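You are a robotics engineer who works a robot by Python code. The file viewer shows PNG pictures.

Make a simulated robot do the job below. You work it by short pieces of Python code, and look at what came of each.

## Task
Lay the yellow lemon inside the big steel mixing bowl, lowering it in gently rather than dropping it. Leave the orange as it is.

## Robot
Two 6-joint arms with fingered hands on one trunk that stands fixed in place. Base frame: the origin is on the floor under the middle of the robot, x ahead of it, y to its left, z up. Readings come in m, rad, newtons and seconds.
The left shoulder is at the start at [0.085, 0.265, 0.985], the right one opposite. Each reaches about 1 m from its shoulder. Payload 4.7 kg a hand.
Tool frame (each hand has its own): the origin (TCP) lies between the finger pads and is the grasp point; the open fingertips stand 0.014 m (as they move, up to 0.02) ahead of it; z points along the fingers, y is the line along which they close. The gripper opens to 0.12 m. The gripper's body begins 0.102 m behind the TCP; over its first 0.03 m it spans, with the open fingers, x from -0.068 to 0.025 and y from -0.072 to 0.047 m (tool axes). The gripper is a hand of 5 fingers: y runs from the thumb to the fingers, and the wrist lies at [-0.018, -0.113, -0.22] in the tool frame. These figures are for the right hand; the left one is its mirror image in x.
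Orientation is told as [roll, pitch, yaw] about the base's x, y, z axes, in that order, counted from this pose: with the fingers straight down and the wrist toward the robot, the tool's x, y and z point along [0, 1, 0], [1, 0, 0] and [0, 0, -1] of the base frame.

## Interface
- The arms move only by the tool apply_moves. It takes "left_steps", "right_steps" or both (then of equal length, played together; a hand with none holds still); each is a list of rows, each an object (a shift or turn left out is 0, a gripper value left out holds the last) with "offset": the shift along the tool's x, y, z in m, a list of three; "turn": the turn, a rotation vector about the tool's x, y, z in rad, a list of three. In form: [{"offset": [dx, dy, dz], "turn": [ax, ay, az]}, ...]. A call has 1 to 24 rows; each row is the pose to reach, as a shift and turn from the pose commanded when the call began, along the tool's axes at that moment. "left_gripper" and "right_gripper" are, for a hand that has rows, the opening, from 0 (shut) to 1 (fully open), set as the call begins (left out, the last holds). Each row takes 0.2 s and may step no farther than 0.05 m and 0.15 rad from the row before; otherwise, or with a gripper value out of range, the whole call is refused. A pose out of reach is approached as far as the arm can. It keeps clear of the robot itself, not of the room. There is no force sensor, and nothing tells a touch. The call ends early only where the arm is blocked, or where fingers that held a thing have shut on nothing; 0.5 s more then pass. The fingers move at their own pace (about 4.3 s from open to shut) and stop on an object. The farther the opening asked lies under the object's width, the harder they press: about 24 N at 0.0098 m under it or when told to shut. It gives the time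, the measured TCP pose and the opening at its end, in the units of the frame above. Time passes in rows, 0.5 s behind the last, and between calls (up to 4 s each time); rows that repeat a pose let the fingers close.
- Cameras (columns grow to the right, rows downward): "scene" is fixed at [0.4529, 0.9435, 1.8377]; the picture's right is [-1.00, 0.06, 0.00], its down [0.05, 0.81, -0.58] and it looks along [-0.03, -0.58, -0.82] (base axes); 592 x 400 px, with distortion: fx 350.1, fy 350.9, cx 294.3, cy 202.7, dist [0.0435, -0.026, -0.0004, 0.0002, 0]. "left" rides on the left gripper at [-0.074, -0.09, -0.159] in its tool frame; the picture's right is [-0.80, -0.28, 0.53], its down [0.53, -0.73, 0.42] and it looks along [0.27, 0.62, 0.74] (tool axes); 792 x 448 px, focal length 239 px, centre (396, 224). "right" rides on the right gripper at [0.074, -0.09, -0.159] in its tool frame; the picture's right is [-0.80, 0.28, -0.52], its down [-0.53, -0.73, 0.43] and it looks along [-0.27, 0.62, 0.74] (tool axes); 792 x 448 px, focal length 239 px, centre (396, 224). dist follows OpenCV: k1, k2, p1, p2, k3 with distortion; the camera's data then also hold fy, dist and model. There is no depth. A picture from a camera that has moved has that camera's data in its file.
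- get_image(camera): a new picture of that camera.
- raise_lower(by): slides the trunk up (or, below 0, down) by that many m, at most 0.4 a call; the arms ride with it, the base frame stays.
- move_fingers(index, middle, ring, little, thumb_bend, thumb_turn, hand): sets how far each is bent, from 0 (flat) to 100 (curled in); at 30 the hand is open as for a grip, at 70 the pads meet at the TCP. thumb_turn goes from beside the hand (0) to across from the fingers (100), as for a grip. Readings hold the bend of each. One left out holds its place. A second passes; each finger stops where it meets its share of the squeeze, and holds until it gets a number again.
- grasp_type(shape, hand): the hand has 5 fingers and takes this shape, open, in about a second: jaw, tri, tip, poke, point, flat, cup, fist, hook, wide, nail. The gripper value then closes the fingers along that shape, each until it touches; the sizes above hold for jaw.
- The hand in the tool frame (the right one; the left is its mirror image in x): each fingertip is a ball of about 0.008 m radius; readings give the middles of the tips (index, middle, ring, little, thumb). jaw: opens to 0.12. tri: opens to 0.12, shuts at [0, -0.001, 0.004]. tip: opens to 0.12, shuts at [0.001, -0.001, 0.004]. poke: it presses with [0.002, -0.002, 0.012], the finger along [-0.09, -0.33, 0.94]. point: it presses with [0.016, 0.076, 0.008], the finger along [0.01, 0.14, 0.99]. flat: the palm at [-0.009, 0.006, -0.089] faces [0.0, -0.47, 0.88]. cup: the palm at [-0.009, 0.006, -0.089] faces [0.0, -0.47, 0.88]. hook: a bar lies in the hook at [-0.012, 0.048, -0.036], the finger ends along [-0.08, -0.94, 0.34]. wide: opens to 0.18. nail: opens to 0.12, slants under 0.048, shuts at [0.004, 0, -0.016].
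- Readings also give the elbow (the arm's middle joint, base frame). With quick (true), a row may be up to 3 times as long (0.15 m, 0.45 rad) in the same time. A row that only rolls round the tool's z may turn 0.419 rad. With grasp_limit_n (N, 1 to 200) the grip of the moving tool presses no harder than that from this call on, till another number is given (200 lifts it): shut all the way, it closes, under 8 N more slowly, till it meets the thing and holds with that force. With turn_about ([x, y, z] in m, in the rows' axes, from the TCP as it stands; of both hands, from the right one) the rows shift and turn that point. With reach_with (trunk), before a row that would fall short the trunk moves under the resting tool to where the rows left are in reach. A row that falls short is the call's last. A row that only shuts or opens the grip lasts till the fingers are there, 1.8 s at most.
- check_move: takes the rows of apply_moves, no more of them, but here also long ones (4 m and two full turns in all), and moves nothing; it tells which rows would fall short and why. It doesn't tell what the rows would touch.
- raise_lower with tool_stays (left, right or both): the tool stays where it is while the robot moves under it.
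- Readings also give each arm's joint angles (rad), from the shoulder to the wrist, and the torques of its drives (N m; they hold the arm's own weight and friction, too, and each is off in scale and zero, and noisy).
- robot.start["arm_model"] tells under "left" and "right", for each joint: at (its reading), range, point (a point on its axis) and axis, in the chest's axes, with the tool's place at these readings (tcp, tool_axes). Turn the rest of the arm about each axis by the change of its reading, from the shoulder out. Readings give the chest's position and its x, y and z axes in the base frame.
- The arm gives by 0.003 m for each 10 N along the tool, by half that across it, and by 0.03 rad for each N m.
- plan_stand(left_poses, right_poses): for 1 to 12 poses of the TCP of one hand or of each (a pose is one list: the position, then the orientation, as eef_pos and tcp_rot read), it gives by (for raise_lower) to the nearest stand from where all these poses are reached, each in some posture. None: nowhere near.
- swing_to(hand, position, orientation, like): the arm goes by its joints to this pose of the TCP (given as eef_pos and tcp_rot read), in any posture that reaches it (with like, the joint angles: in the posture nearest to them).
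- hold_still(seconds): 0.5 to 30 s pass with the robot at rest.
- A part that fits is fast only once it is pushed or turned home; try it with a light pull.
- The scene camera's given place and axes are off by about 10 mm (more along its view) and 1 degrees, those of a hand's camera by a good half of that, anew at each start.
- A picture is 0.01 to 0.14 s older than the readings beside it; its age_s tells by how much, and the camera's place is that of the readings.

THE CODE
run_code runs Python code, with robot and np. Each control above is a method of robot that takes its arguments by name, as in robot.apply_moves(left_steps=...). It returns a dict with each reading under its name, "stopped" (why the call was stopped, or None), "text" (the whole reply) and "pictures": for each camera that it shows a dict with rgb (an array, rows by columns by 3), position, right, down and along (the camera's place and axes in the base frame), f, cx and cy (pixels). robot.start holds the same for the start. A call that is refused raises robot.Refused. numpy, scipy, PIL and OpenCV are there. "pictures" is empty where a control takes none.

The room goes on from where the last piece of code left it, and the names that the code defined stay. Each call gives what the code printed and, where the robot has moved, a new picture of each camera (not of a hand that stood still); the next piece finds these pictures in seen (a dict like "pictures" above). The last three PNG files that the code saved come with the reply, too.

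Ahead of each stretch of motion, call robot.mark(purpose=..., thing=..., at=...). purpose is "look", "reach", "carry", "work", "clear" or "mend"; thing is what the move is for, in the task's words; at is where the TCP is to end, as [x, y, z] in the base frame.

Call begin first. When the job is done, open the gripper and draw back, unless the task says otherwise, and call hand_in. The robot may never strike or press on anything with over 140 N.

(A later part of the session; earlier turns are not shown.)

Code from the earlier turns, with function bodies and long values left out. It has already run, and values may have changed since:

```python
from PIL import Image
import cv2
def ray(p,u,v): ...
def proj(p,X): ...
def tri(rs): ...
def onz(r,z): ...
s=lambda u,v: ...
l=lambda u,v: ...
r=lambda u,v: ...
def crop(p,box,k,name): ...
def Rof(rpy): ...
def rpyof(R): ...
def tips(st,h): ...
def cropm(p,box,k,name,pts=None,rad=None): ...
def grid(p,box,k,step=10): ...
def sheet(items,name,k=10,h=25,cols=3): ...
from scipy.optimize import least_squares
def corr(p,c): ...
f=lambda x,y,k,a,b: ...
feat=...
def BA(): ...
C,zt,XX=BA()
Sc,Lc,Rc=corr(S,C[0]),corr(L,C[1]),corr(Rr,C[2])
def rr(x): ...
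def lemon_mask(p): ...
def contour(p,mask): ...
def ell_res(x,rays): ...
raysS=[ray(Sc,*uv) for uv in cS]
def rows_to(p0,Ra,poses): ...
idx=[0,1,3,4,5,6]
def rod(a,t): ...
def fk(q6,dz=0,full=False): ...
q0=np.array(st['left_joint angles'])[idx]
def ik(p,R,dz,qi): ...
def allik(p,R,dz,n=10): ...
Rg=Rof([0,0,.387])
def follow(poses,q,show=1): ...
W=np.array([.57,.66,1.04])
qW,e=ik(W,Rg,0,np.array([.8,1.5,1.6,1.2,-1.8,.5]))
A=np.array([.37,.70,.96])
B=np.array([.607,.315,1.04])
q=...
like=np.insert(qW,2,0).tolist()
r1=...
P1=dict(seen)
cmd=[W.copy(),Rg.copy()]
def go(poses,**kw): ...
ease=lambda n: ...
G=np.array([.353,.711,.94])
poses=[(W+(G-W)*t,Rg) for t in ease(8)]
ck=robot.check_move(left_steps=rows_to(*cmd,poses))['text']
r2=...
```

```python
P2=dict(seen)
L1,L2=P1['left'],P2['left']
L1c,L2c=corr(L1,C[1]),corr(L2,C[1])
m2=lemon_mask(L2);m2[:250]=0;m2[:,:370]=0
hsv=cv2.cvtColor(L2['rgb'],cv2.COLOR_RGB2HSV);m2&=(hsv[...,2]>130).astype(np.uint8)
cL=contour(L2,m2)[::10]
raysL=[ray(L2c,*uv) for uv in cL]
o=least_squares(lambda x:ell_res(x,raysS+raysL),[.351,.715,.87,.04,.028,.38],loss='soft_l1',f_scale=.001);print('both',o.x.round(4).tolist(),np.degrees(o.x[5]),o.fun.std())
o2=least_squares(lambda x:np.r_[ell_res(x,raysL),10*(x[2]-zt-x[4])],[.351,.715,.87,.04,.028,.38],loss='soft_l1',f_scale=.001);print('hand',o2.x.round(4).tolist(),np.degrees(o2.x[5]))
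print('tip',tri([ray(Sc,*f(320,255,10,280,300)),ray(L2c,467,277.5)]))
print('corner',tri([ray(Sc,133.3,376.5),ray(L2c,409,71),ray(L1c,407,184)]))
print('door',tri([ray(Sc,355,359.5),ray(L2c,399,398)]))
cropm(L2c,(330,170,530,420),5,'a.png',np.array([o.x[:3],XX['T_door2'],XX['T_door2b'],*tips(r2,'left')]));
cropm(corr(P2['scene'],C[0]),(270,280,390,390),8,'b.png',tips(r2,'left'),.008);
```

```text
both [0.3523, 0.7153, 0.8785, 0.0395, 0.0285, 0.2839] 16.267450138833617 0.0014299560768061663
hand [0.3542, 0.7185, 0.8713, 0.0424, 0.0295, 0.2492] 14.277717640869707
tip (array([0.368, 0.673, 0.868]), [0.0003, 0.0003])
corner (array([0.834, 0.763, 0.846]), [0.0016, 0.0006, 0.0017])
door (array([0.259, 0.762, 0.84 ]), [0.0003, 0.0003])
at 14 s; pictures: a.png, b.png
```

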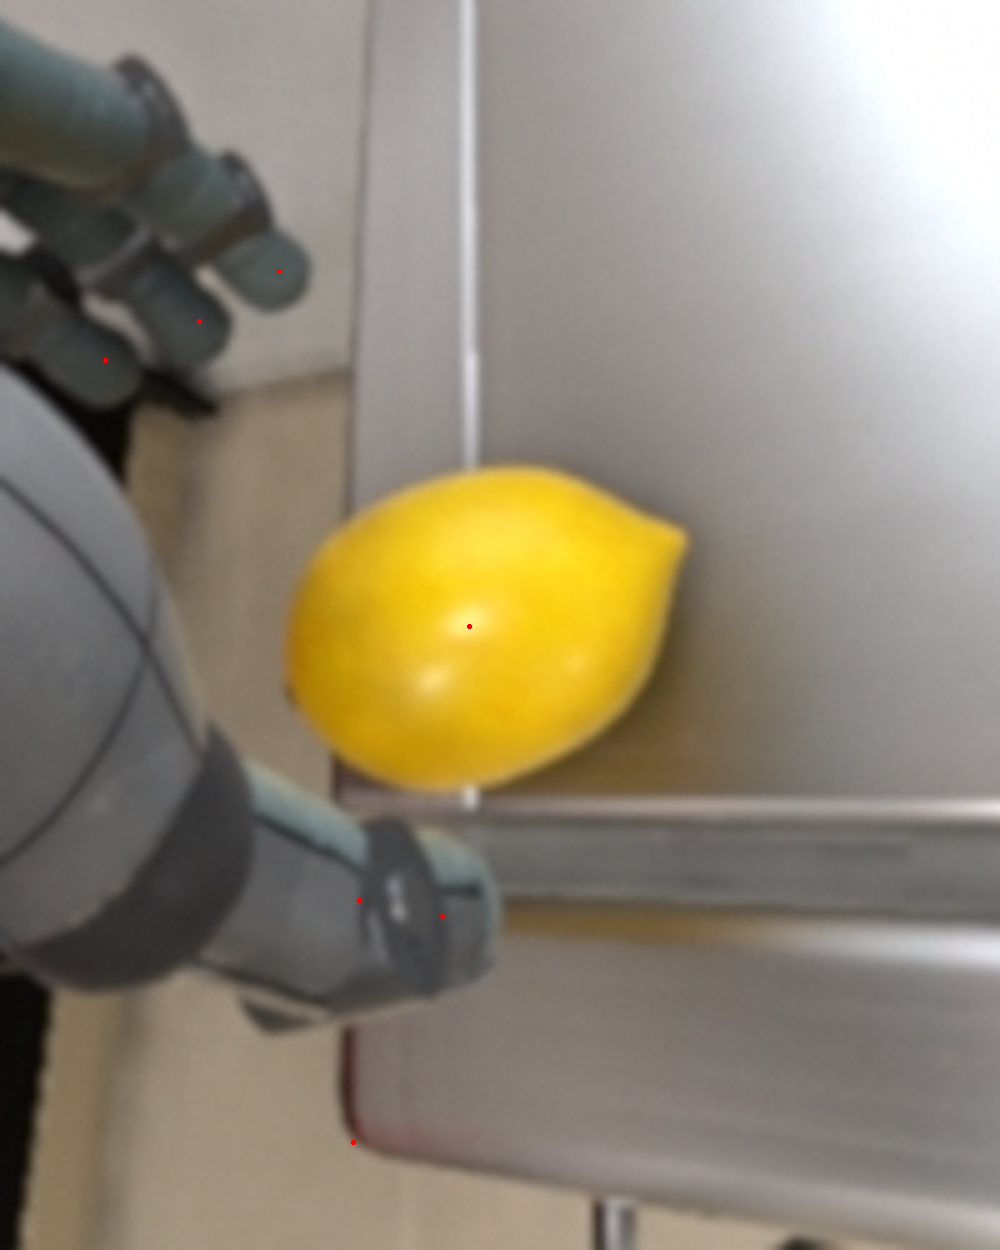

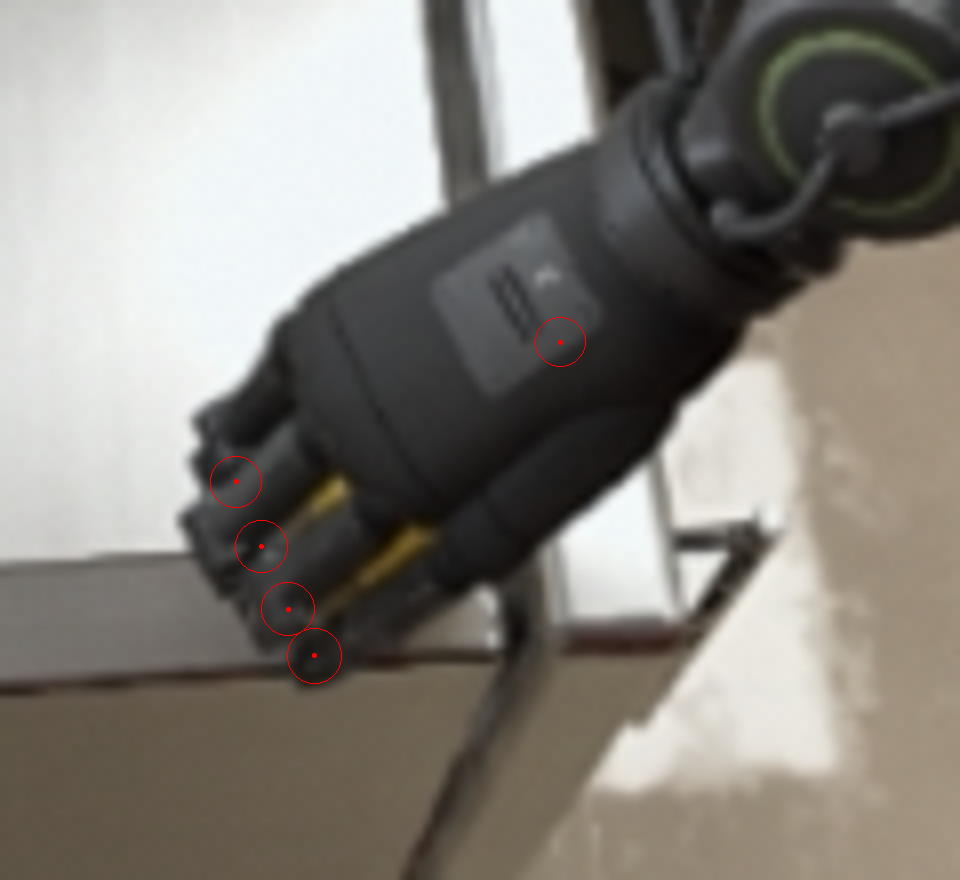

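```python
H=np.array([.3532,.7112,.868])
robot.mark(purpose='reach',thing='yellow lemon',at=H.tolist())
r3=go([(G+(H-G)*t,Rg) for t in ease(4)])
if r3['stopped'] is None:
    r4=go([(H,Rg)],left_gripper=0,grasp_limit_n=15)
```

```text
stopped None
t: 15.7
left_eef_pos: [0.3522, 0.7127, 0.8674]
left_tcp_rot: [-0.003, 0.0, 0.389]
left_grip_width: 0.0925
left_shape: jaw
left_bend: [38.0, 38.0, 38.0, 38.0, 40.0, 98.0]
left_fingertips: [[-0.0068, 0.0551, 0.0039], [0.0132, 0.0564, 0.0046], [0.0333, 0.0578, 0.0003], [0.051, 0.059, -0.0176], [0.0005, -0.0571, 0.0034]]
left_joint angles: [-0.536, 1.185, 0.0, 1.747, 0.689, -0.565, 0.717]
left_joint torques: [1.1, 22.42, 0.77, 3.25, -0.43, 0.92, 0.04]
left_elbow: [-0.054, 0.6545, 1.2446]
left joints allow a turn about the tool's z of: [0.175, -1.92]
trunk travel left (down, up): [-0.857, 0.083]
chest position: [0.0053, 0.0045, 1.3809]
chest axes: [[1.0, 0.0, -0.003], [0.0, 1.0, -0.003], [0.003, 0.003, 1.0]]
stopped None
t: 18.4
left_eef_pos: [0.3522, 0.7128, 0.8671]
left_tcp_rot: [-0.003, 0.0, 0.389]
left_grip_width: 0.0398
left_shape: jaw
left_bend: [57.0, 57.0, 60.0, 60.0, 55.0, 100.0]
left_fingertips: [[-0.0074, 0.0269, 0.0057], [0.0127, 0.0278, 0.0052], [0.0313, 0.0253, -0.0002], [0.0513, 0.0262, -0.0145], [0.0004, -0.0306, 0.0031]]
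left_joint angles: [-0.536, 1.185, 0.0, 1.747, 0.689, -0.565, 0.717]
left_joint torques: [1.49, 22.99, 0.78, 3.63, -0.51, 0.97, 0.1]
left_elbow: [-0.054, 0.6545, 1.2446]
left joints allow a turn about the tool's z of: [0.175, -1.92]
trunk travel left (down, up): [-0.857, 0.083]
chest position: [0.0053, 0.0046, 1.3809]
chest axes: [[1.0, 0.0, -0.003], [0.0, 1.0, -0.003], [0.003, 0.003, 1.0]]
at 18 s; pictures: scene, left
```

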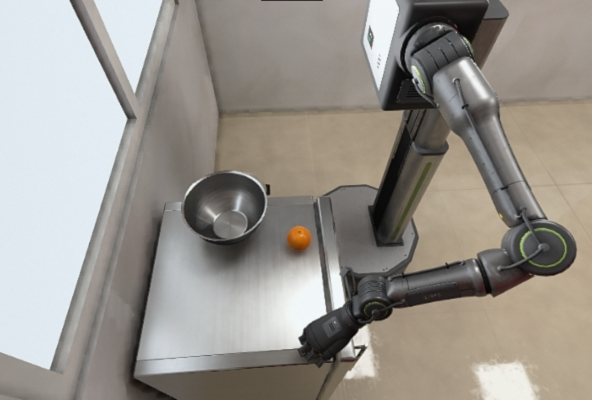

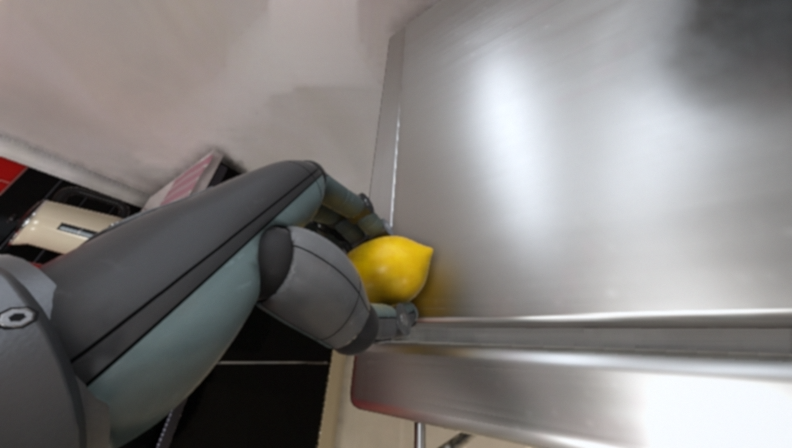

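```python
P4=dict(seen)
g=robot.get_image(camera='left');print(g['text'])
L4=g['pictures']['left'];L4c=corr(L4,C[1])
ims=[]
if 'left' in r3['pictures']:
    ims.append(cropm(corr(r3['pictures']['left'],C[1]),(300,180,460,360),6,None,tips(r3,'left'),.008))
ims.append(cropm(L4c,(300,180,460,360),6,None,tips(r4,'left'),.008))
im=Image.new('RGB',(960*len(ims),1080))
for i,a in enumerate(ims): im.paste(a,(960*i,0))
im.save('a.png')
print(proj(L4c,np.array([[.368,.673,.868],[.3525,.716,.871],[.368,.673,.878],[.3525,.716,.881]])))
```

```text
taken
[[434.387 251.528]
 [383.801 276.456]
 [428.813 246.836]
 [376.548 273.043]]
at 18 s; pictures: a.png
```

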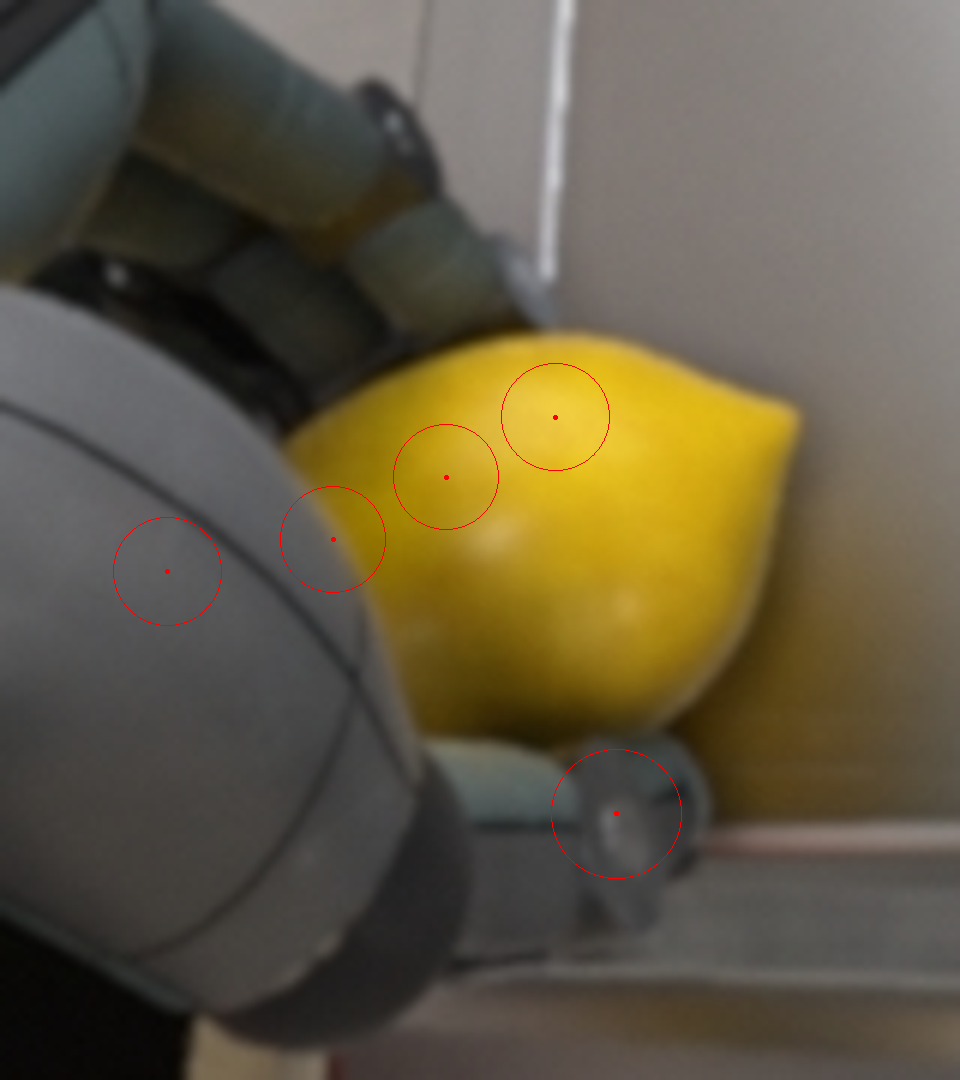

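```python
pts4=[f(x,y,6,300,180) for x,y in [(290,440),(380,380),(470,343),(560,331),(640,345),(780,520),(765,590),(730,660),(660,722),(560,748)]]
rays4=[ray(L4c,*uv) for uv in pts4]
for shp in ([.0377,.0285,.387],[.037,.027,.35]):
    o4=least_squares(lambda x:ell_res(np.r_[x,shp],rays4),[.352,.716,.875]);print(o4.x.round(4).tolist(),o4.fun.std())
    sel=[ray(L2c,*uv) for uv in cL if not (uv[0]>452 and uv[1]<295)]
    o5=least_squares(lambda x:ell_res(np.r_[x,shp],sel),[.352,.716,.875],loss='soft_l1',f_scale=.0005);print(' before',o5.x.round(4).tolist(),o5.fun.std())
# carry path
from scipy.interpolate import CubicSpline
Bc=np.array([.6074,.322]);yawB=0.0
Bt=np.array([Bc[0],Bc[1]-.010,1.02])
way=np.array([H,H+[.003,-.002,.05],[.40,.645,.985],[.50,.49,1.035],[.585,.35,1.04],Bt])
sw=np.r_[0,np.cumsum(np.linalg.norm(np.diff(way,axis=0),axis=1))];cs=CubicSpline(sw/sw[-1],way,bc_type='natural')
carry=[(cs(t),Rof([0,0,.387+(yawB-.387)*np.clip((t-.08)/.85,0,1)])) for t in ease(18)]
print(np.linalg.norm(np.diff([H]+[c[0] for c in carry],axis=0),axis=1))
follow([(a,b,.4) for a,b in carry],np.array(r4['left_joint angles'])[idx])
print(robot.check_move(left_steps=rows_to(*cmd,carry+[(Bt-[0,0,.155],carry[-1][1])]))['text'])
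```

```text
[0.3548, 0.7144, 0.8745] 0.0015425153654047225
 before [0.3512, 0.7134, 0.8831] 0.0009589590360296025
[0.3521, 0.7099, 0.8816] 0.0012906217751379098
 before [0.349, 0.7087, 0.8924] 0.0007140583244819635
[0.016 0.02  0.023 0.028 0.034 0.039 0.04  0.04  0.041 0.041 0.041 0.04  0.037 0.033 0.029 0.024 0.02  0.015]
[0.353 0.712 0.884] 0.4 [-0.543  1.224  1.753  0.717 -0.56   0.73 ] 0.0 [-0.047  0.661  1.258]
[0.354 0.712 0.904] 0.4 [-0.576  1.292  1.79   0.711 -0.547  0.809] 0.0 [-0.042  0.67   1.286]
[0.358 0.707 0.926] 0.4 [-0.61   1.371  1.834  0.7   -0.531  0.895] 0.0 [-0.033  0.678  1.317]
[0.368 0.693 0.949] 0.4 [-0.629  1.445  1.89   0.683 -0.532  0.978] 0.0 [-0.021  0.684  1.345]
[0.383 0.67  0.969] 0.4 [-0.612  1.493  1.956  0.674 -0.573  1.033] 0.0 [-0.007  0.688  1.361]
[0.403 0.641 0.987] 0.4 [-0.547  1.496  2.023  0.694 -0.663  1.024] 0.0 [0.005 0.689 1.358]
[0.423 0.61  1.002] 0.4 [-0.444  1.452  2.083  0.731 -0.79   0.965] 0.0 [0.015 0.689 1.335]
[0.444 0.578 1.013] 0.4 [-0.319  1.368  2.132  0.758 -0.946  0.887] 0.0 [0.029 0.684 1.296]
[0.466 0.544 1.023] 0.4 [-0.189  1.258  2.17   0.765 -1.113  0.809] 0.0 [0.052 0.673 1.248]
[0.487 0.511 1.031] 0.4 [-0.064  1.135  2.196  0.751 -1.278  0.736] 0.0 [0.083 0.654 1.199]
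[0.508 0.476 1.038] 0.4 [ 0.05   1.008  2.212  0.72  -1.432  0.668] 0.0 [0.12  0.627 1.155]
[0.529 0.443 1.045] 0.4 [ 0.151  0.882  2.216  0.674 -1.565  0.601] 0.0 [0.159 0.593 1.118]
[0.548 0.411 1.048] 0.4 [ 0.232  0.761  2.208  0.614 -1.668  0.531] 0.0 [0.195 0.555 1.089]
[0.565 0.383 1.048] 0.4 [ 0.291  0.652  2.189  0.547 -1.735  0.461] 0.0 [0.222 0.517 1.067]
[0.58  0.359 1.043] 0.4 [ 0.328  0.557  2.163  0.48  -1.768  0.394] 0.0 [0.241 0.482 1.05 ]
[0.591 0.339 1.035] 0.4 [ 0.35   0.479  2.134  0.417 -1.778  0.335] 0.0 [0.252 0.452 1.038]
[0.601 0.324 1.027] 0.4 [ 0.362  0.413  2.108  0.354 -1.778  0.296] 0.0 [0.259 0.426 1.028]
[0.607 0.312 1.02 ] 0.4 [ 0.369  0.366  2.086  0.308 -1.772  0.268] 0.0 [0.262 0.407 1.022]
every row is in reach
left fingertips at the last pose, as now bent (base frame): [[0.634, 0.305, 0.86], [0.635, 0.325, 0.86], [0.631, 0.344, 0.865], [0.633, 0.363, 0.879], [0.576, 0.312, 0.862]]
at 18 s; pictures: scene
```

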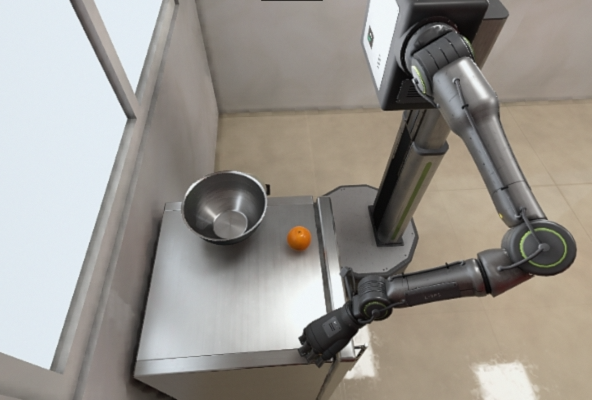

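```python
robot.mark(purpose='carry',thing='yellow lemon',at=Bt.tolist())
r5=go(carry)
```

```text
stopped None
t: 22.6
left_eef_pos: [0.6079, 0.3127, 1.0206]
left_tcp_rot: [0.001, -0.001, -0.002]
left_grip_width: 0.0398
left_shape: jaw
left_bend: [57.0, 57.0, 61.0, 60.0, 55.0, 100.0]
left_fingertips: [[-0.0074, 0.0269, 0.0057], [0.0137, 0.0279, 0.0046], [0.0329, 0.0224, 0.0006], [0.0513, 0.0262, -0.0145], [0.0004, -0.0306, 0.0031]]
left_joint angles: [0.367, 0.361, 0.0, 2.108, 0.302, -1.787, 0.269]
left_joint torques: [18.8, 8.08, 0.87, 7.17, -0.49, 1.31, 0.05]
left_elbow: [0.2611, 0.4068, 1.0206]
left joints allow a turn about the tool's z of: [1.745, -0.698]
trunk travel left (down, up): [-0.857, 0.083]
chest position: [0.0053, 0.0029, 1.3797]
chest axes: [[1.0, 0.0, -0.0045], [0.0, 1.0, -0.0016], [0.0045, 0.0016, 1.0]]
at 23 s; pictures: scene, left
```

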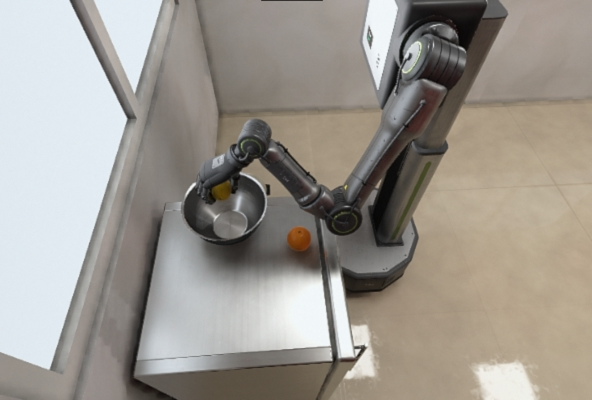

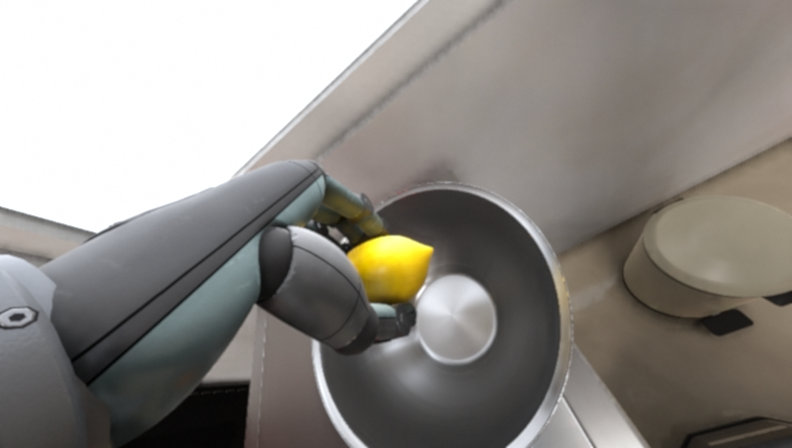

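```python
P5=dict(seen);L5c=corr(P5['left'],C[1]);S5c=corr(P5['scene'],C[0]);R1c=corr(P1['right'],C[2])
sheet([(L5c,456,320),(S5c,222,195),(R1c,138,332),(Rc,65,310)],'a.png',k=7,h=60,cols=2)
print(proj(L5c,XX['bowl']),proj(R1c,XX['bowl']))
```

```text
[[455.979 314.841]] [[139.165 331.345]]
at 23 s; pictures: a.png
```

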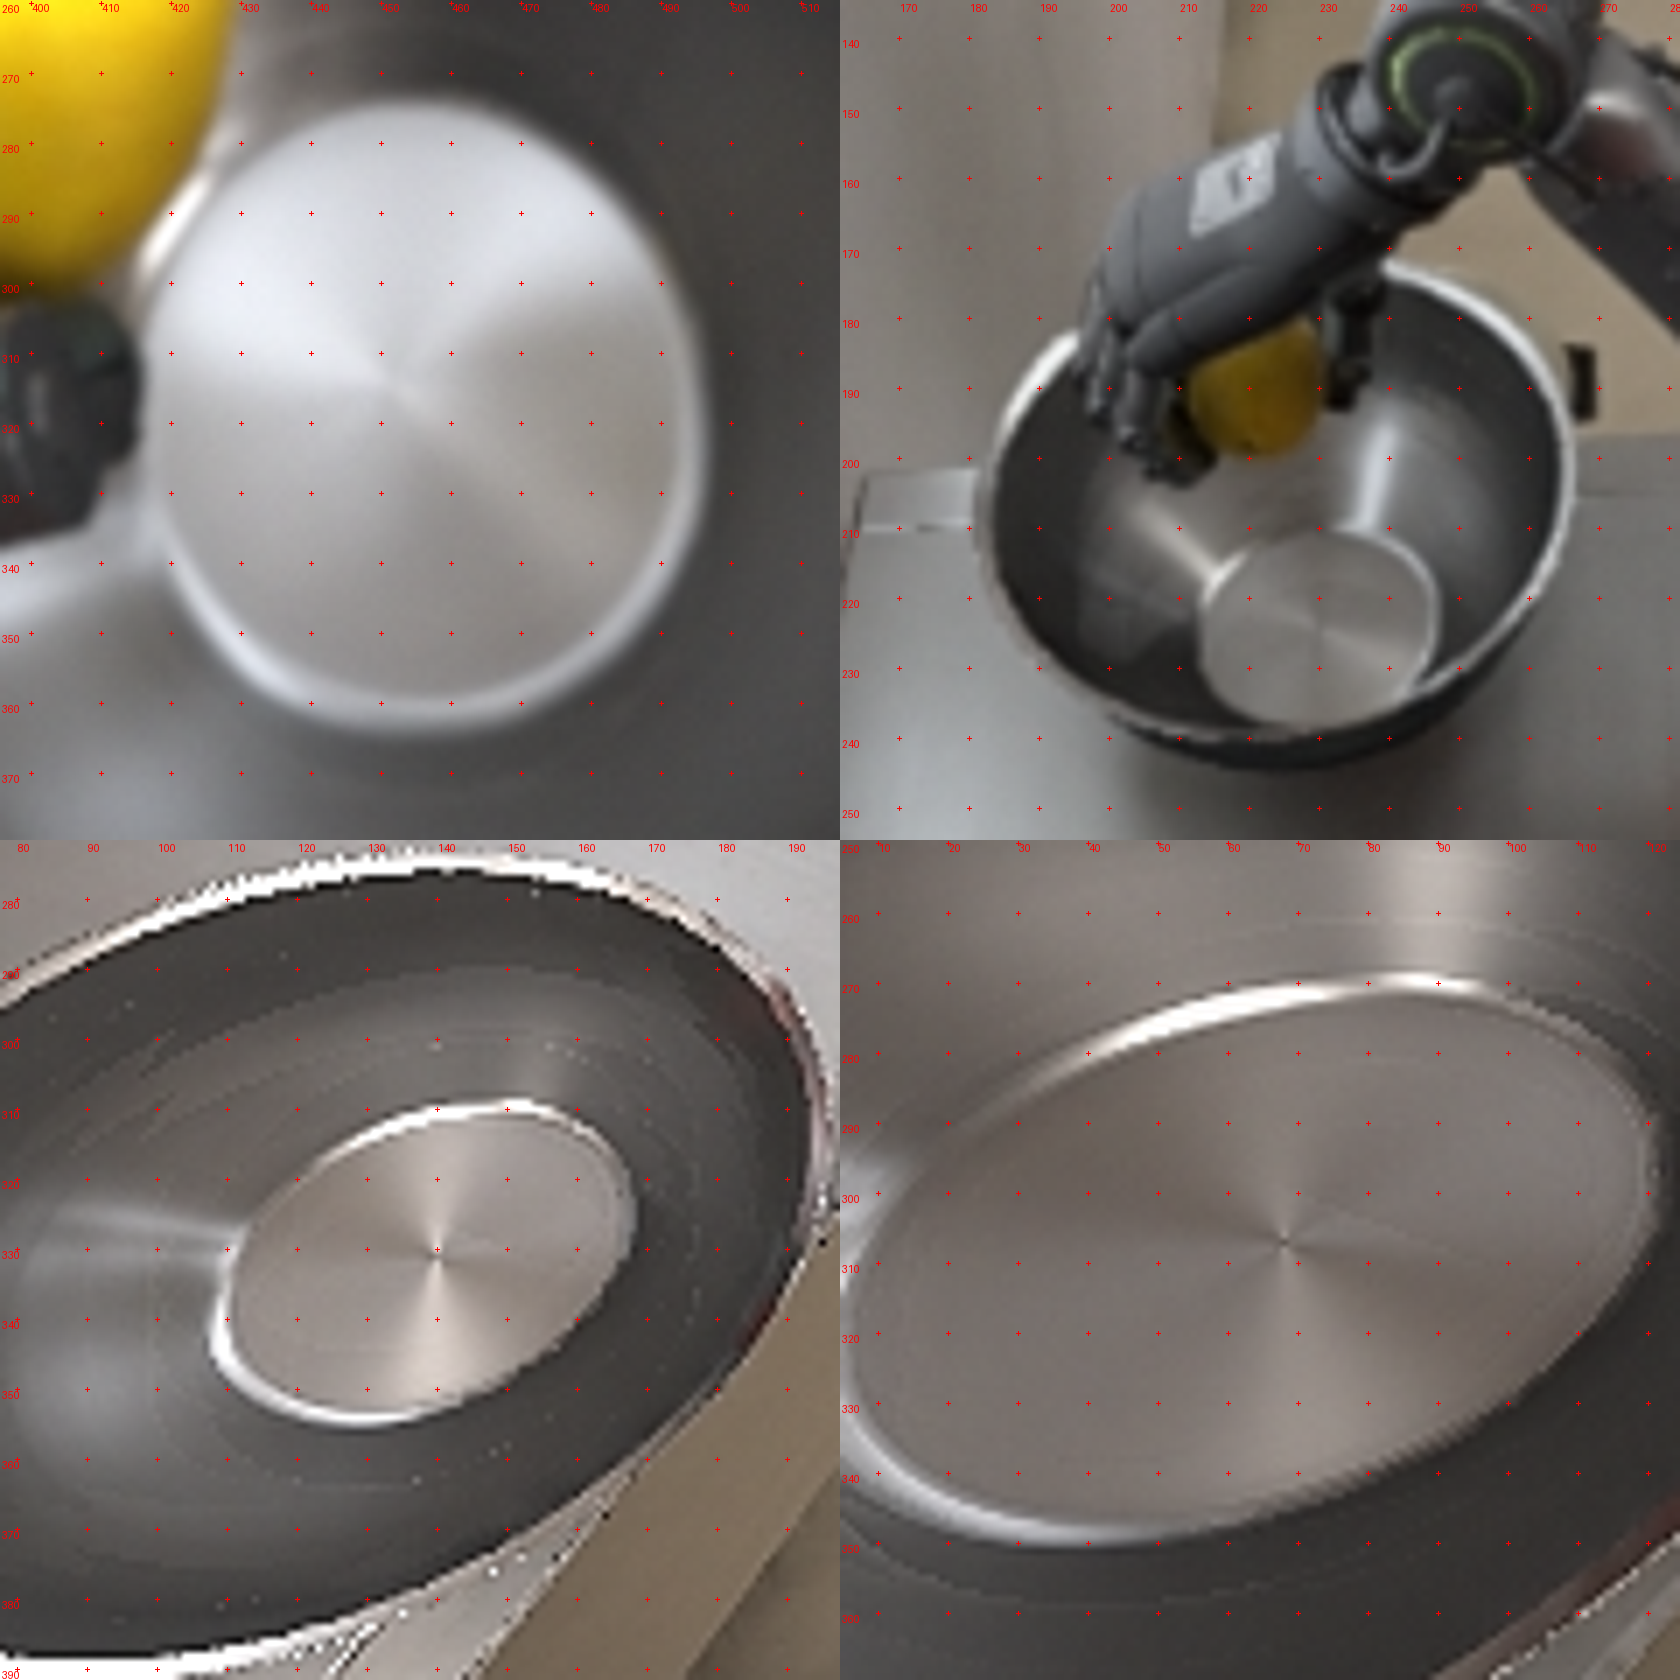

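```python
X,e=tri([ray(L5c,454,316),ray(S5c,230,224.5),ray(R1c,140,331),ray(Rc,68,307),ray(Lc,*feat['bowl']['L'])]);print(X.tolist(),e)
print('floor radius',[np.linalg.norm(onz(ray(L5c,*uv),X[2])-X).round(4) for uv in [(455,275),(493,322),(456,360),(419,320)]])
p5=np.array(r5['left_eef_pos'])
rS=[ray(S5c,*uv) for uv in [(211.5,191),(213,196),(217,199),(221,199.7),(226,198.3),(229.3,194),(230,189),(229,184)]]
rL=[ray(L5c,*uv) for uv in pts4]
o=least_squares(lambda x:np.r_[ell_res(x,rS+rL),.1*(x[3]-.038),.01*x[5]],[.607,.316,1.03,.038,.028,0]);print((o.x[:3]-p5).round(4).tolist(),o.x[3:].round(4).tolist(),o.fun.std())
cropm(L5c,(300,180,460,360),6,'a.png',tips(r5,'left'),.008);
```

```text
[0.6078, 0.3218, 0.8434] [0.0025, 0.001, 0.002, 0.001, 0.0004]
floor radius [np.float64(0.0549), np.float64(0.0489), np.float64(0.054), np.float64(0.0555)]
[0.0004, 0.0001, 0.0116] [0.0396, 0.027, -0.0495] 0.0011681659828105294
at 23 s; pictures: a.png
```

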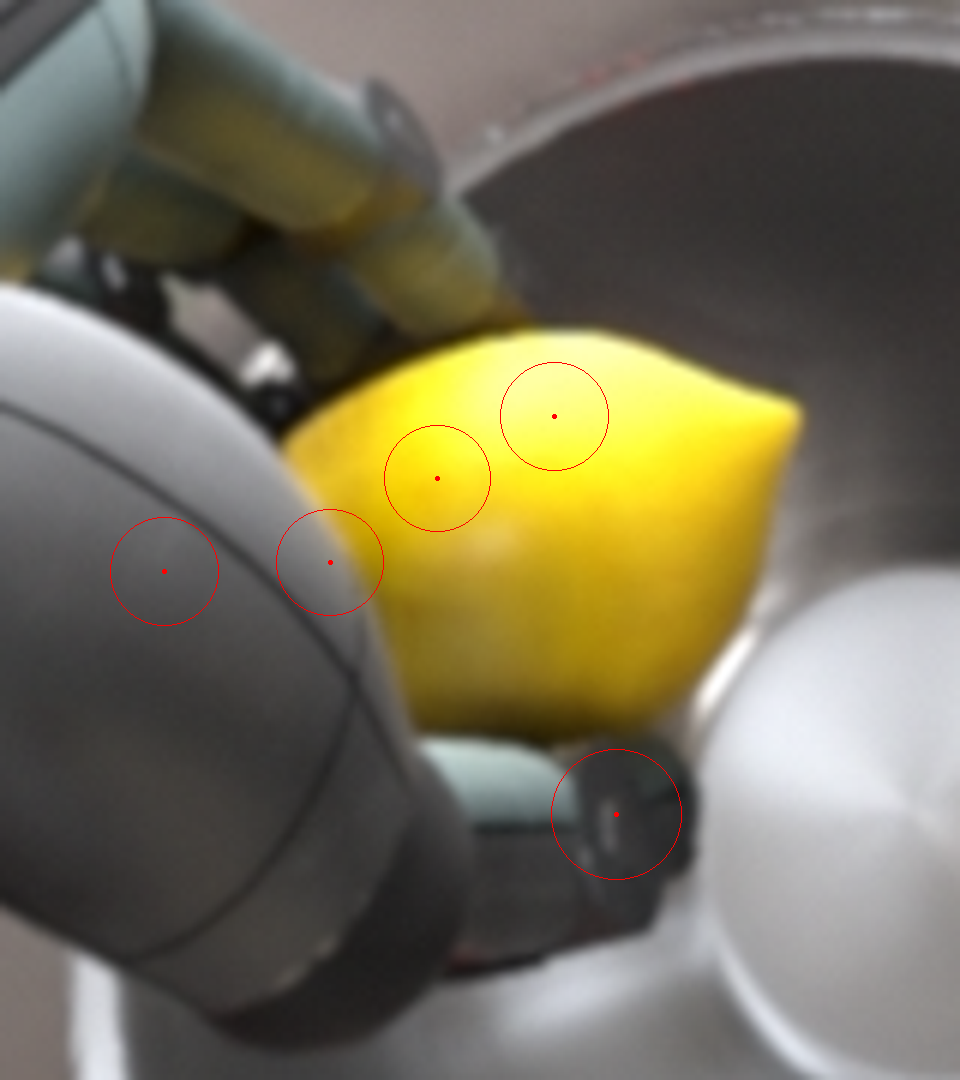

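```python
Rb=cmd[1].copy()
zs=[1.005,.98,.953,.928,.907,.891,.880,.873,.868,.865,.8635]
D=np.array([Bt[0],Bt[1]+.002,zs[-1]])
robot.mark(purpose='carry',thing='yellow lemon',at=D.tolist())
r6=go([(np.array([D[0],D[1],z]),Rb) for z in zs])
```

```text
stopped None
t: 25.4
left_eef_pos: [0.6087, 0.3131, 0.867]
left_tcp_rot: [-0.001, -0.01, -0.001]
left_grip_width: 0.0296
left_shape: jaw
left_bend: [63.0, 63.0, 63.0, 64.0, 59.0, 100.0]
left_fingertips: [[-0.007, 0.02, 0.0039], [0.0127, 0.0197, 0.0041], [0.0327, 0.0208, -0.0012], [0.0508, 0.0202, -0.0137], [0.0012, -0.0197, 0.002]]
left_joint angles: [0.182, 0.232, 0.0, 1.852, 0.18, -1.363, 0.115]
left_joint torques: [12.77, 6.03, 0.73, 7.72, 0.07, 0.35, 0.02]
left_elbow: [0.1806, 0.3597, 0.9774]
left joints allow a turn about the tool's z of: [2.094, -1.571]
trunk travel left (down, up): [-0.857, 0.083]
chest position: [0.0058, 0.0012, 1.3788]
chest axes: [[1.0, 0.0, -0.0039], [0.0, 1.0, -0.0012], [0.0039, 0.0012, 1.0]]
at 25 s; pictures: scene, left
```

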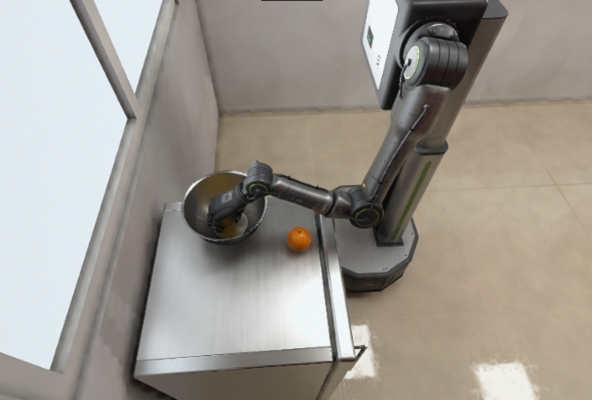

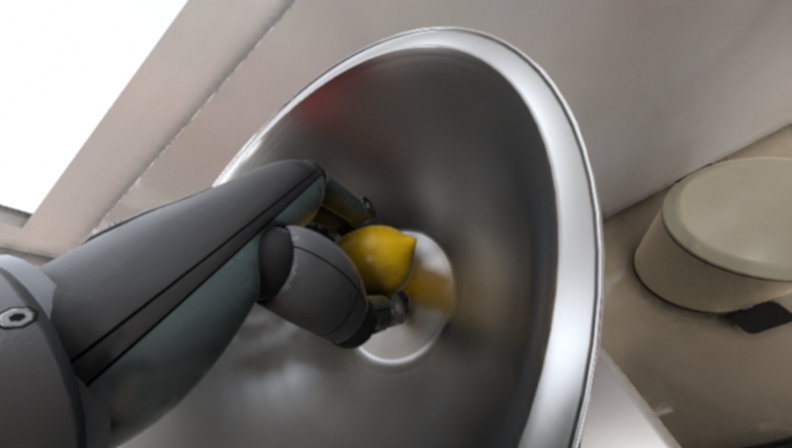

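```python
P6=dict(seen);L6c=corr(P6['left'],C[1]);S6c=corr(P6['scene'],C[0])
an=np.linspace(0,2*np.pi,48,endpoint=False)
circ=lambda c,r:np.array(c)+r*np.stack([np.cos(an),np.sin(an),0*an],1)
ring=np.r_[circ([.6075,.322,.9692],.1266),circ([.6078,.3218,.8434],.054)]
cropm(L6c,(280,170,480,390),6,'a.png',np.r_[tips(r6,'left'),ring[48:]])
cropm(S6c,(170,150,290,260),10,'b.png',np.r_[tips(r6,'left'),ring])
cropm(L6c,(0,0,792,448),2,'c.png',ring[(ring-L6c['position'])@L6c['along']>.01]);
```

```text
at 25 s; pictures: a.png, b.png, c.png
```

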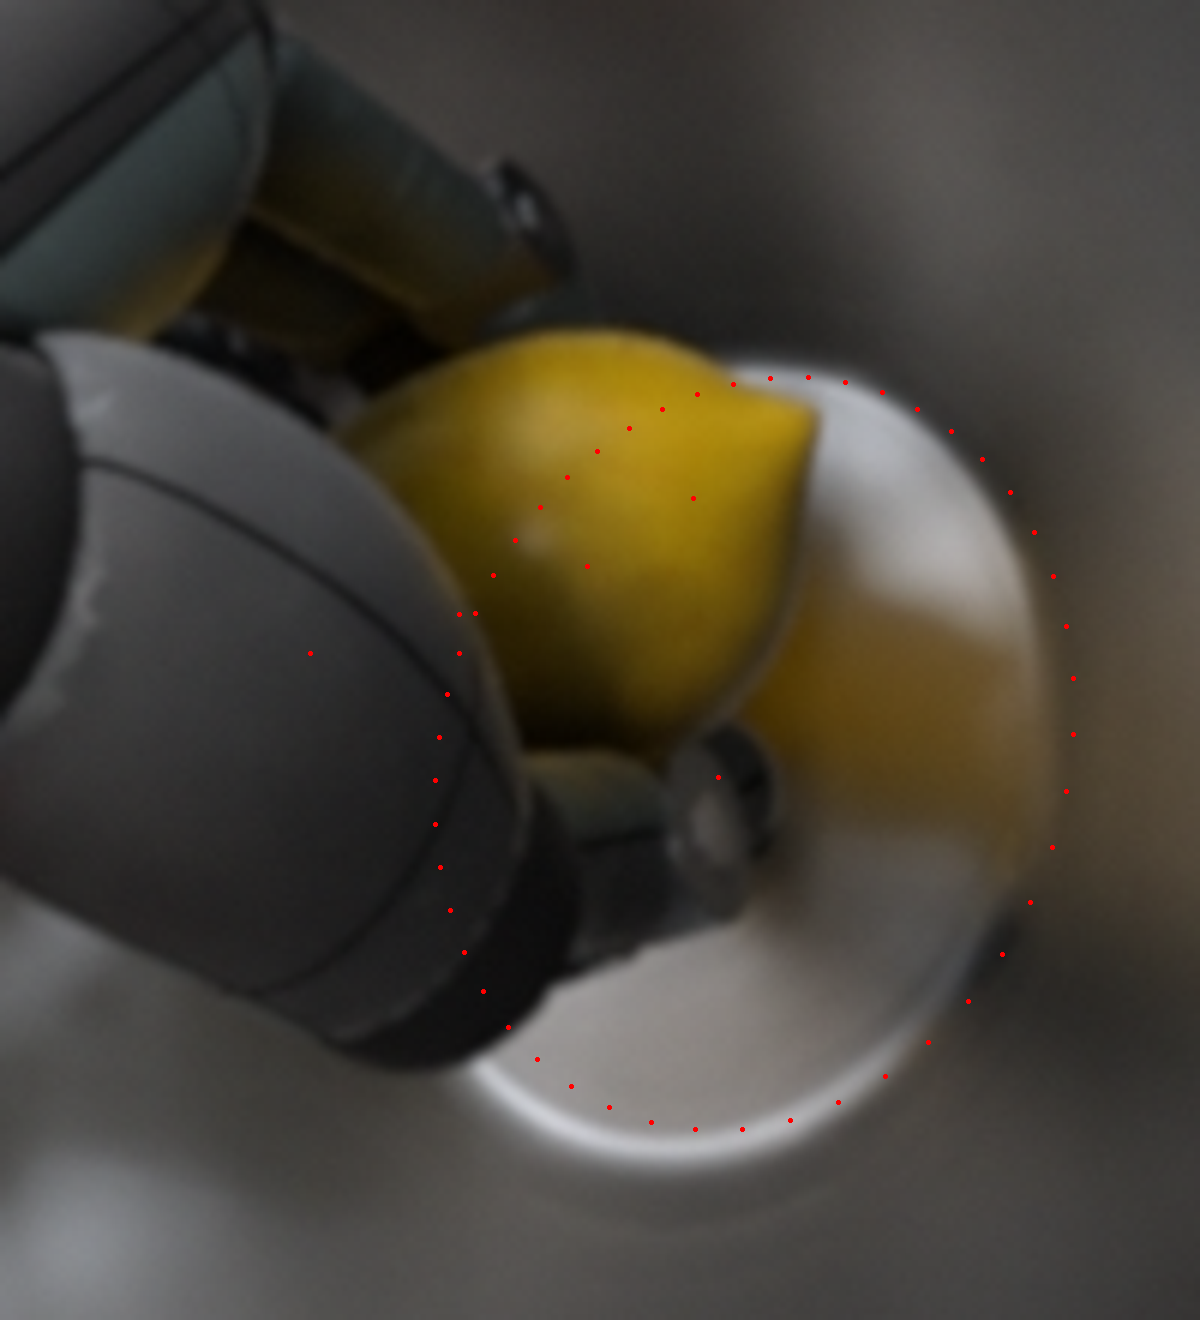

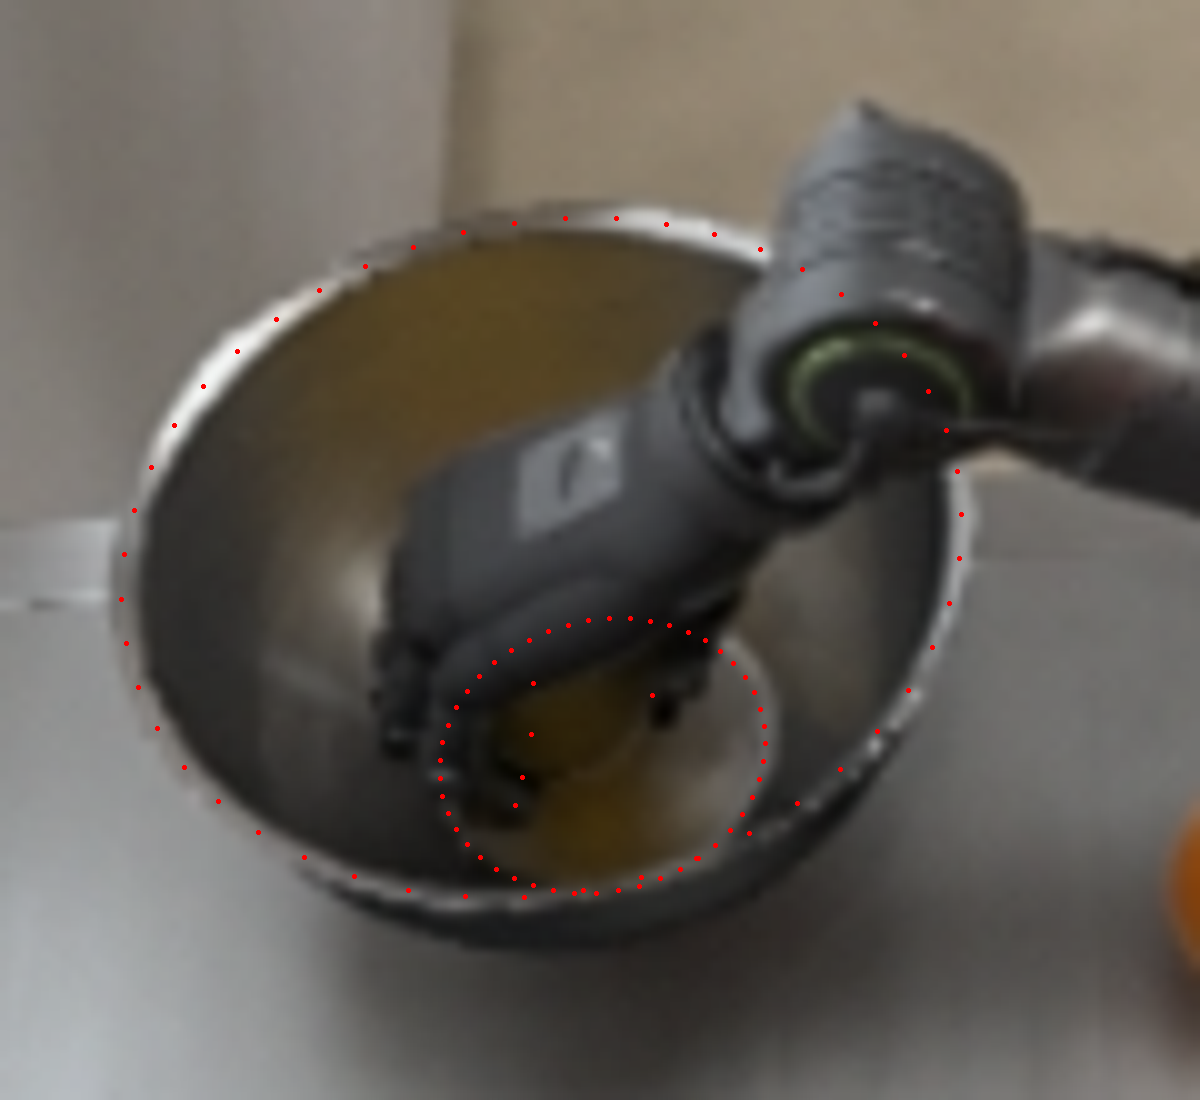

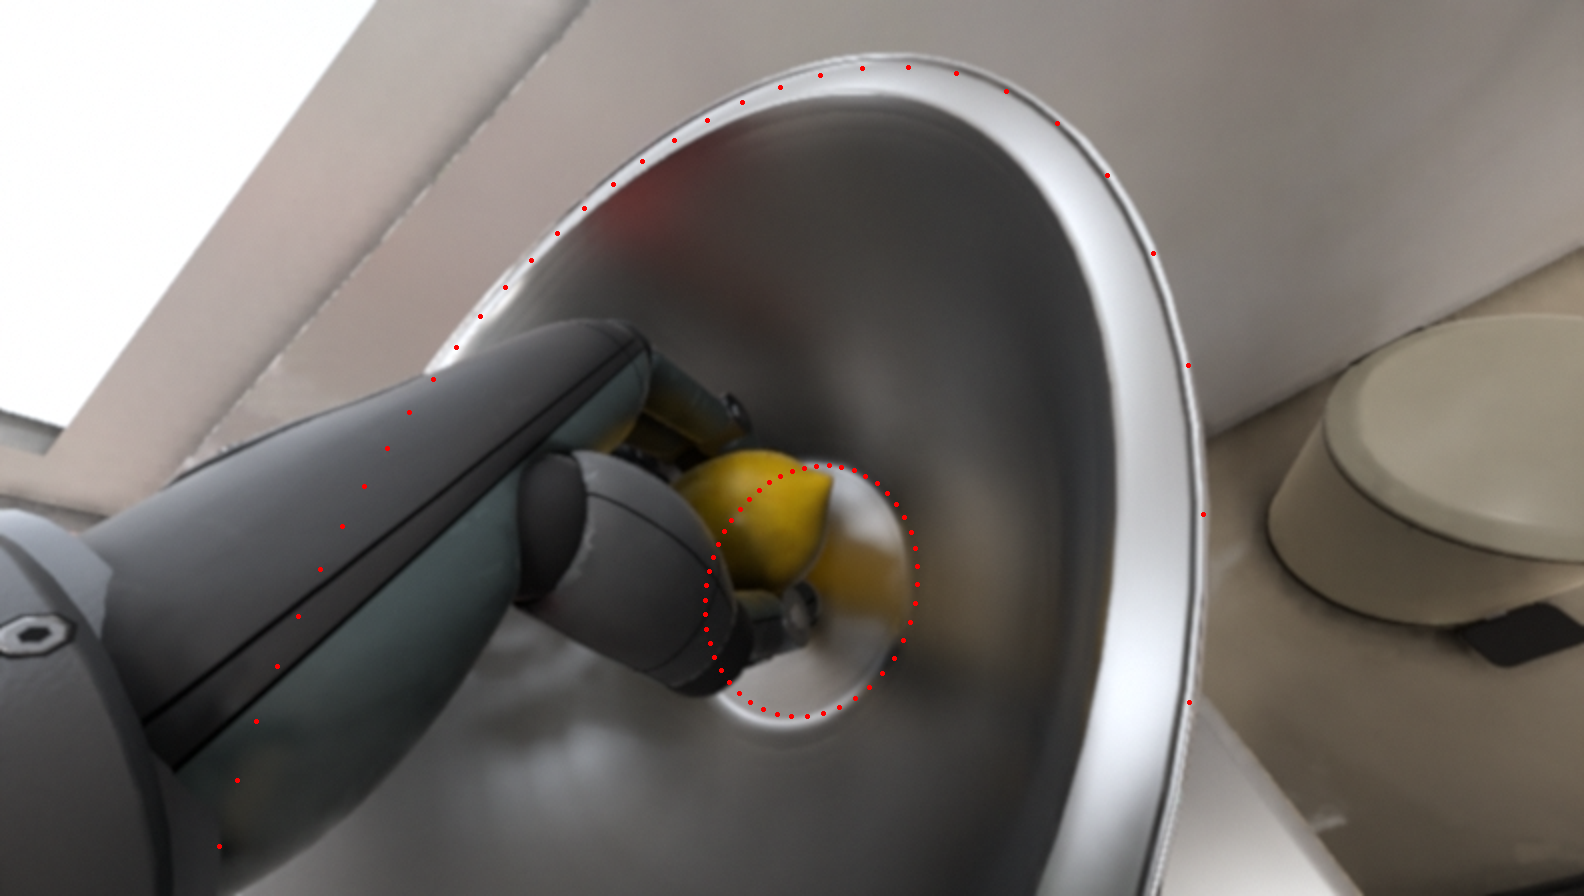

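```python
D2=D+[0,0,.003]
robot.mark(purpose='clear',thing='yellow lemon',at=D2.tolist())
r7=go([(D2,Rb)],left_gripper=.66)
```

```text
stopped None
t: 27.2
left_eef_pos: [0.6061, 0.3157, 0.8689]
left_tcp_rot: [0.0, 0.0, 0.001]
left_grip_width: 0.08
left_shape: jaw
left_bend: [43.0, 44.0, 44.0, 44.0, 43.0, 99.0]
left_fingertips: [[-0.0055, 0.0506, 0.0035], [0.0133, 0.0484, 0.0046], [0.0324, 0.048, 0.0], [0.0518, 0.0503, -0.0151], [-0.0011, -0.0509, 0.0029]]
left_joint angles: [0.185, 0.234, 0.0, 1.852, 0.182, -1.377, 0.117]
left_joint torques: [15.76, 5.44, 0.85, 8.23, -0.01, 1.27, 0.1]
left_elbow: [0.1856, 0.3636, 0.9782]
left joints allow a turn about the tool's z of: [2.094, -1.571]
trunk travel left (down, up): [-0.857, 0.083]
chest position: [0.0056, 0.0012, 1.3802]
chest axes: [[1.0, 0.0002, -0.0033], [-0.0002, 1.0, -0.0013], [0.0033, 0.0013, 1.0]]
at 27 s; pictures: scene, left
```

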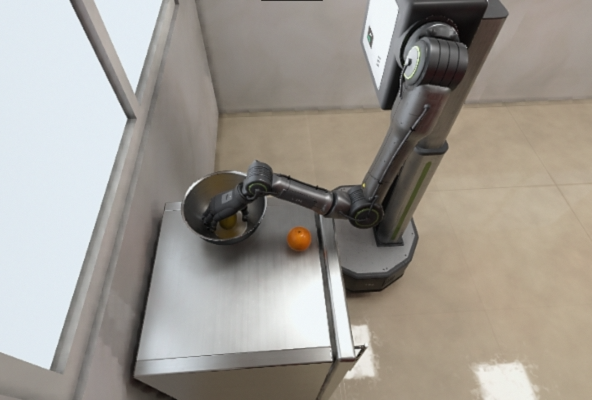

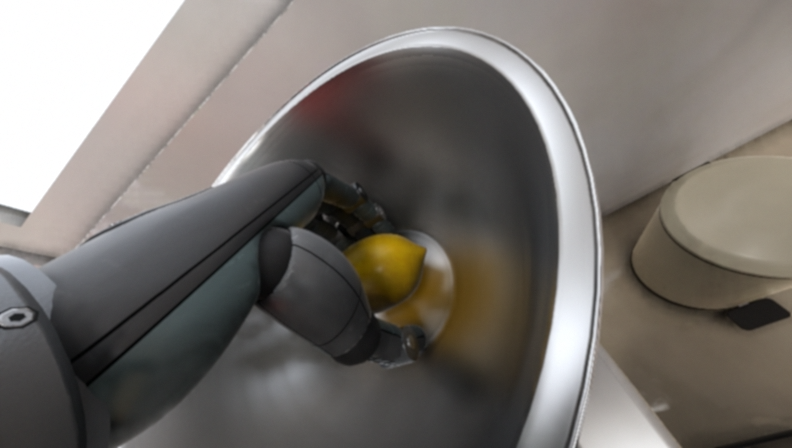

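```python
up=[(np.array([D[0]+dx,D[1]+dy,z]),Rb) for dx,dy,z in [(0,0,.88),(0,0,.905),(0,0,.94),(0,0,.98),(0,.003,1.02),(-.004,.016,1.055),(-.01,.04,1.08),(-.016,.065,1.094),(-.02,.08,1.10)]]
ck=robot.check_move(left_steps=rows_to(*cmd,up))['text'];print(ck)
if 'fall short' not in ck:
    robot.mark(purpose='clear',thing='yellow lemon',at=up[-1][0].tolist())
    r8=go(up)
    S8=corr(robot.get_image(camera='scene')['pictures']['scene'],C[0])
    cropm(S8,(160,140,340,270),8,'a.png',np.r_[ring[:48],[XX['orange'],XX['otop']]]);
```

```text
every row is in reach
left fingertips at the last pose, as now bent (base frame): [[0.637, 0.388, 1.096], [0.635, 0.407, 1.095], [0.635, 0.427, 1.1], [0.637, 0.445, 1.115], [0.537, 0.393, 1.097]]
stopped None
t: 29.6
left_eef_pos: [0.5869, 0.3919, 1.0992]
left_tcp_rot: [0.0, 0.002, -0.001]
left_grip_width: 0.0781
left_shape: jaw
left_bend: [44.0, 44.0, 44.0, 43.0, 44.0, 99.0]
left_fingertips: [[-0.0077, 0.0482, 0.0042], [0.0127, 0.0477, 0.0042], [0.0324, 0.048, 0.0], [0.0505, 0.0505, -0.0154], [0.0, -0.0491, 0.0028]]
left_joint angles: [0.403, 0.749, 0.0, 2.171, 0.684, -1.78, 0.497]
left_joint torques: [17.7, 15.62, 1.01, 4.52, -0.63, 1.06, 0.11]
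left_elbow: [0.262, 0.5442, 1.1131]
left joints allow a turn about the tool's z of: [1.745, -0.349]
trunk travel left (down, up): [-0.857, 0.083]
chest position: [0.0061, 0.002, 1.3801]
chest axes: [[1.0, -0.0001, -0.0044], [0.0001, 1.0, -0.0019], [0.0044, 0.0019, 1.0]]
at 30 s; pictures: scene, left, a.png
```

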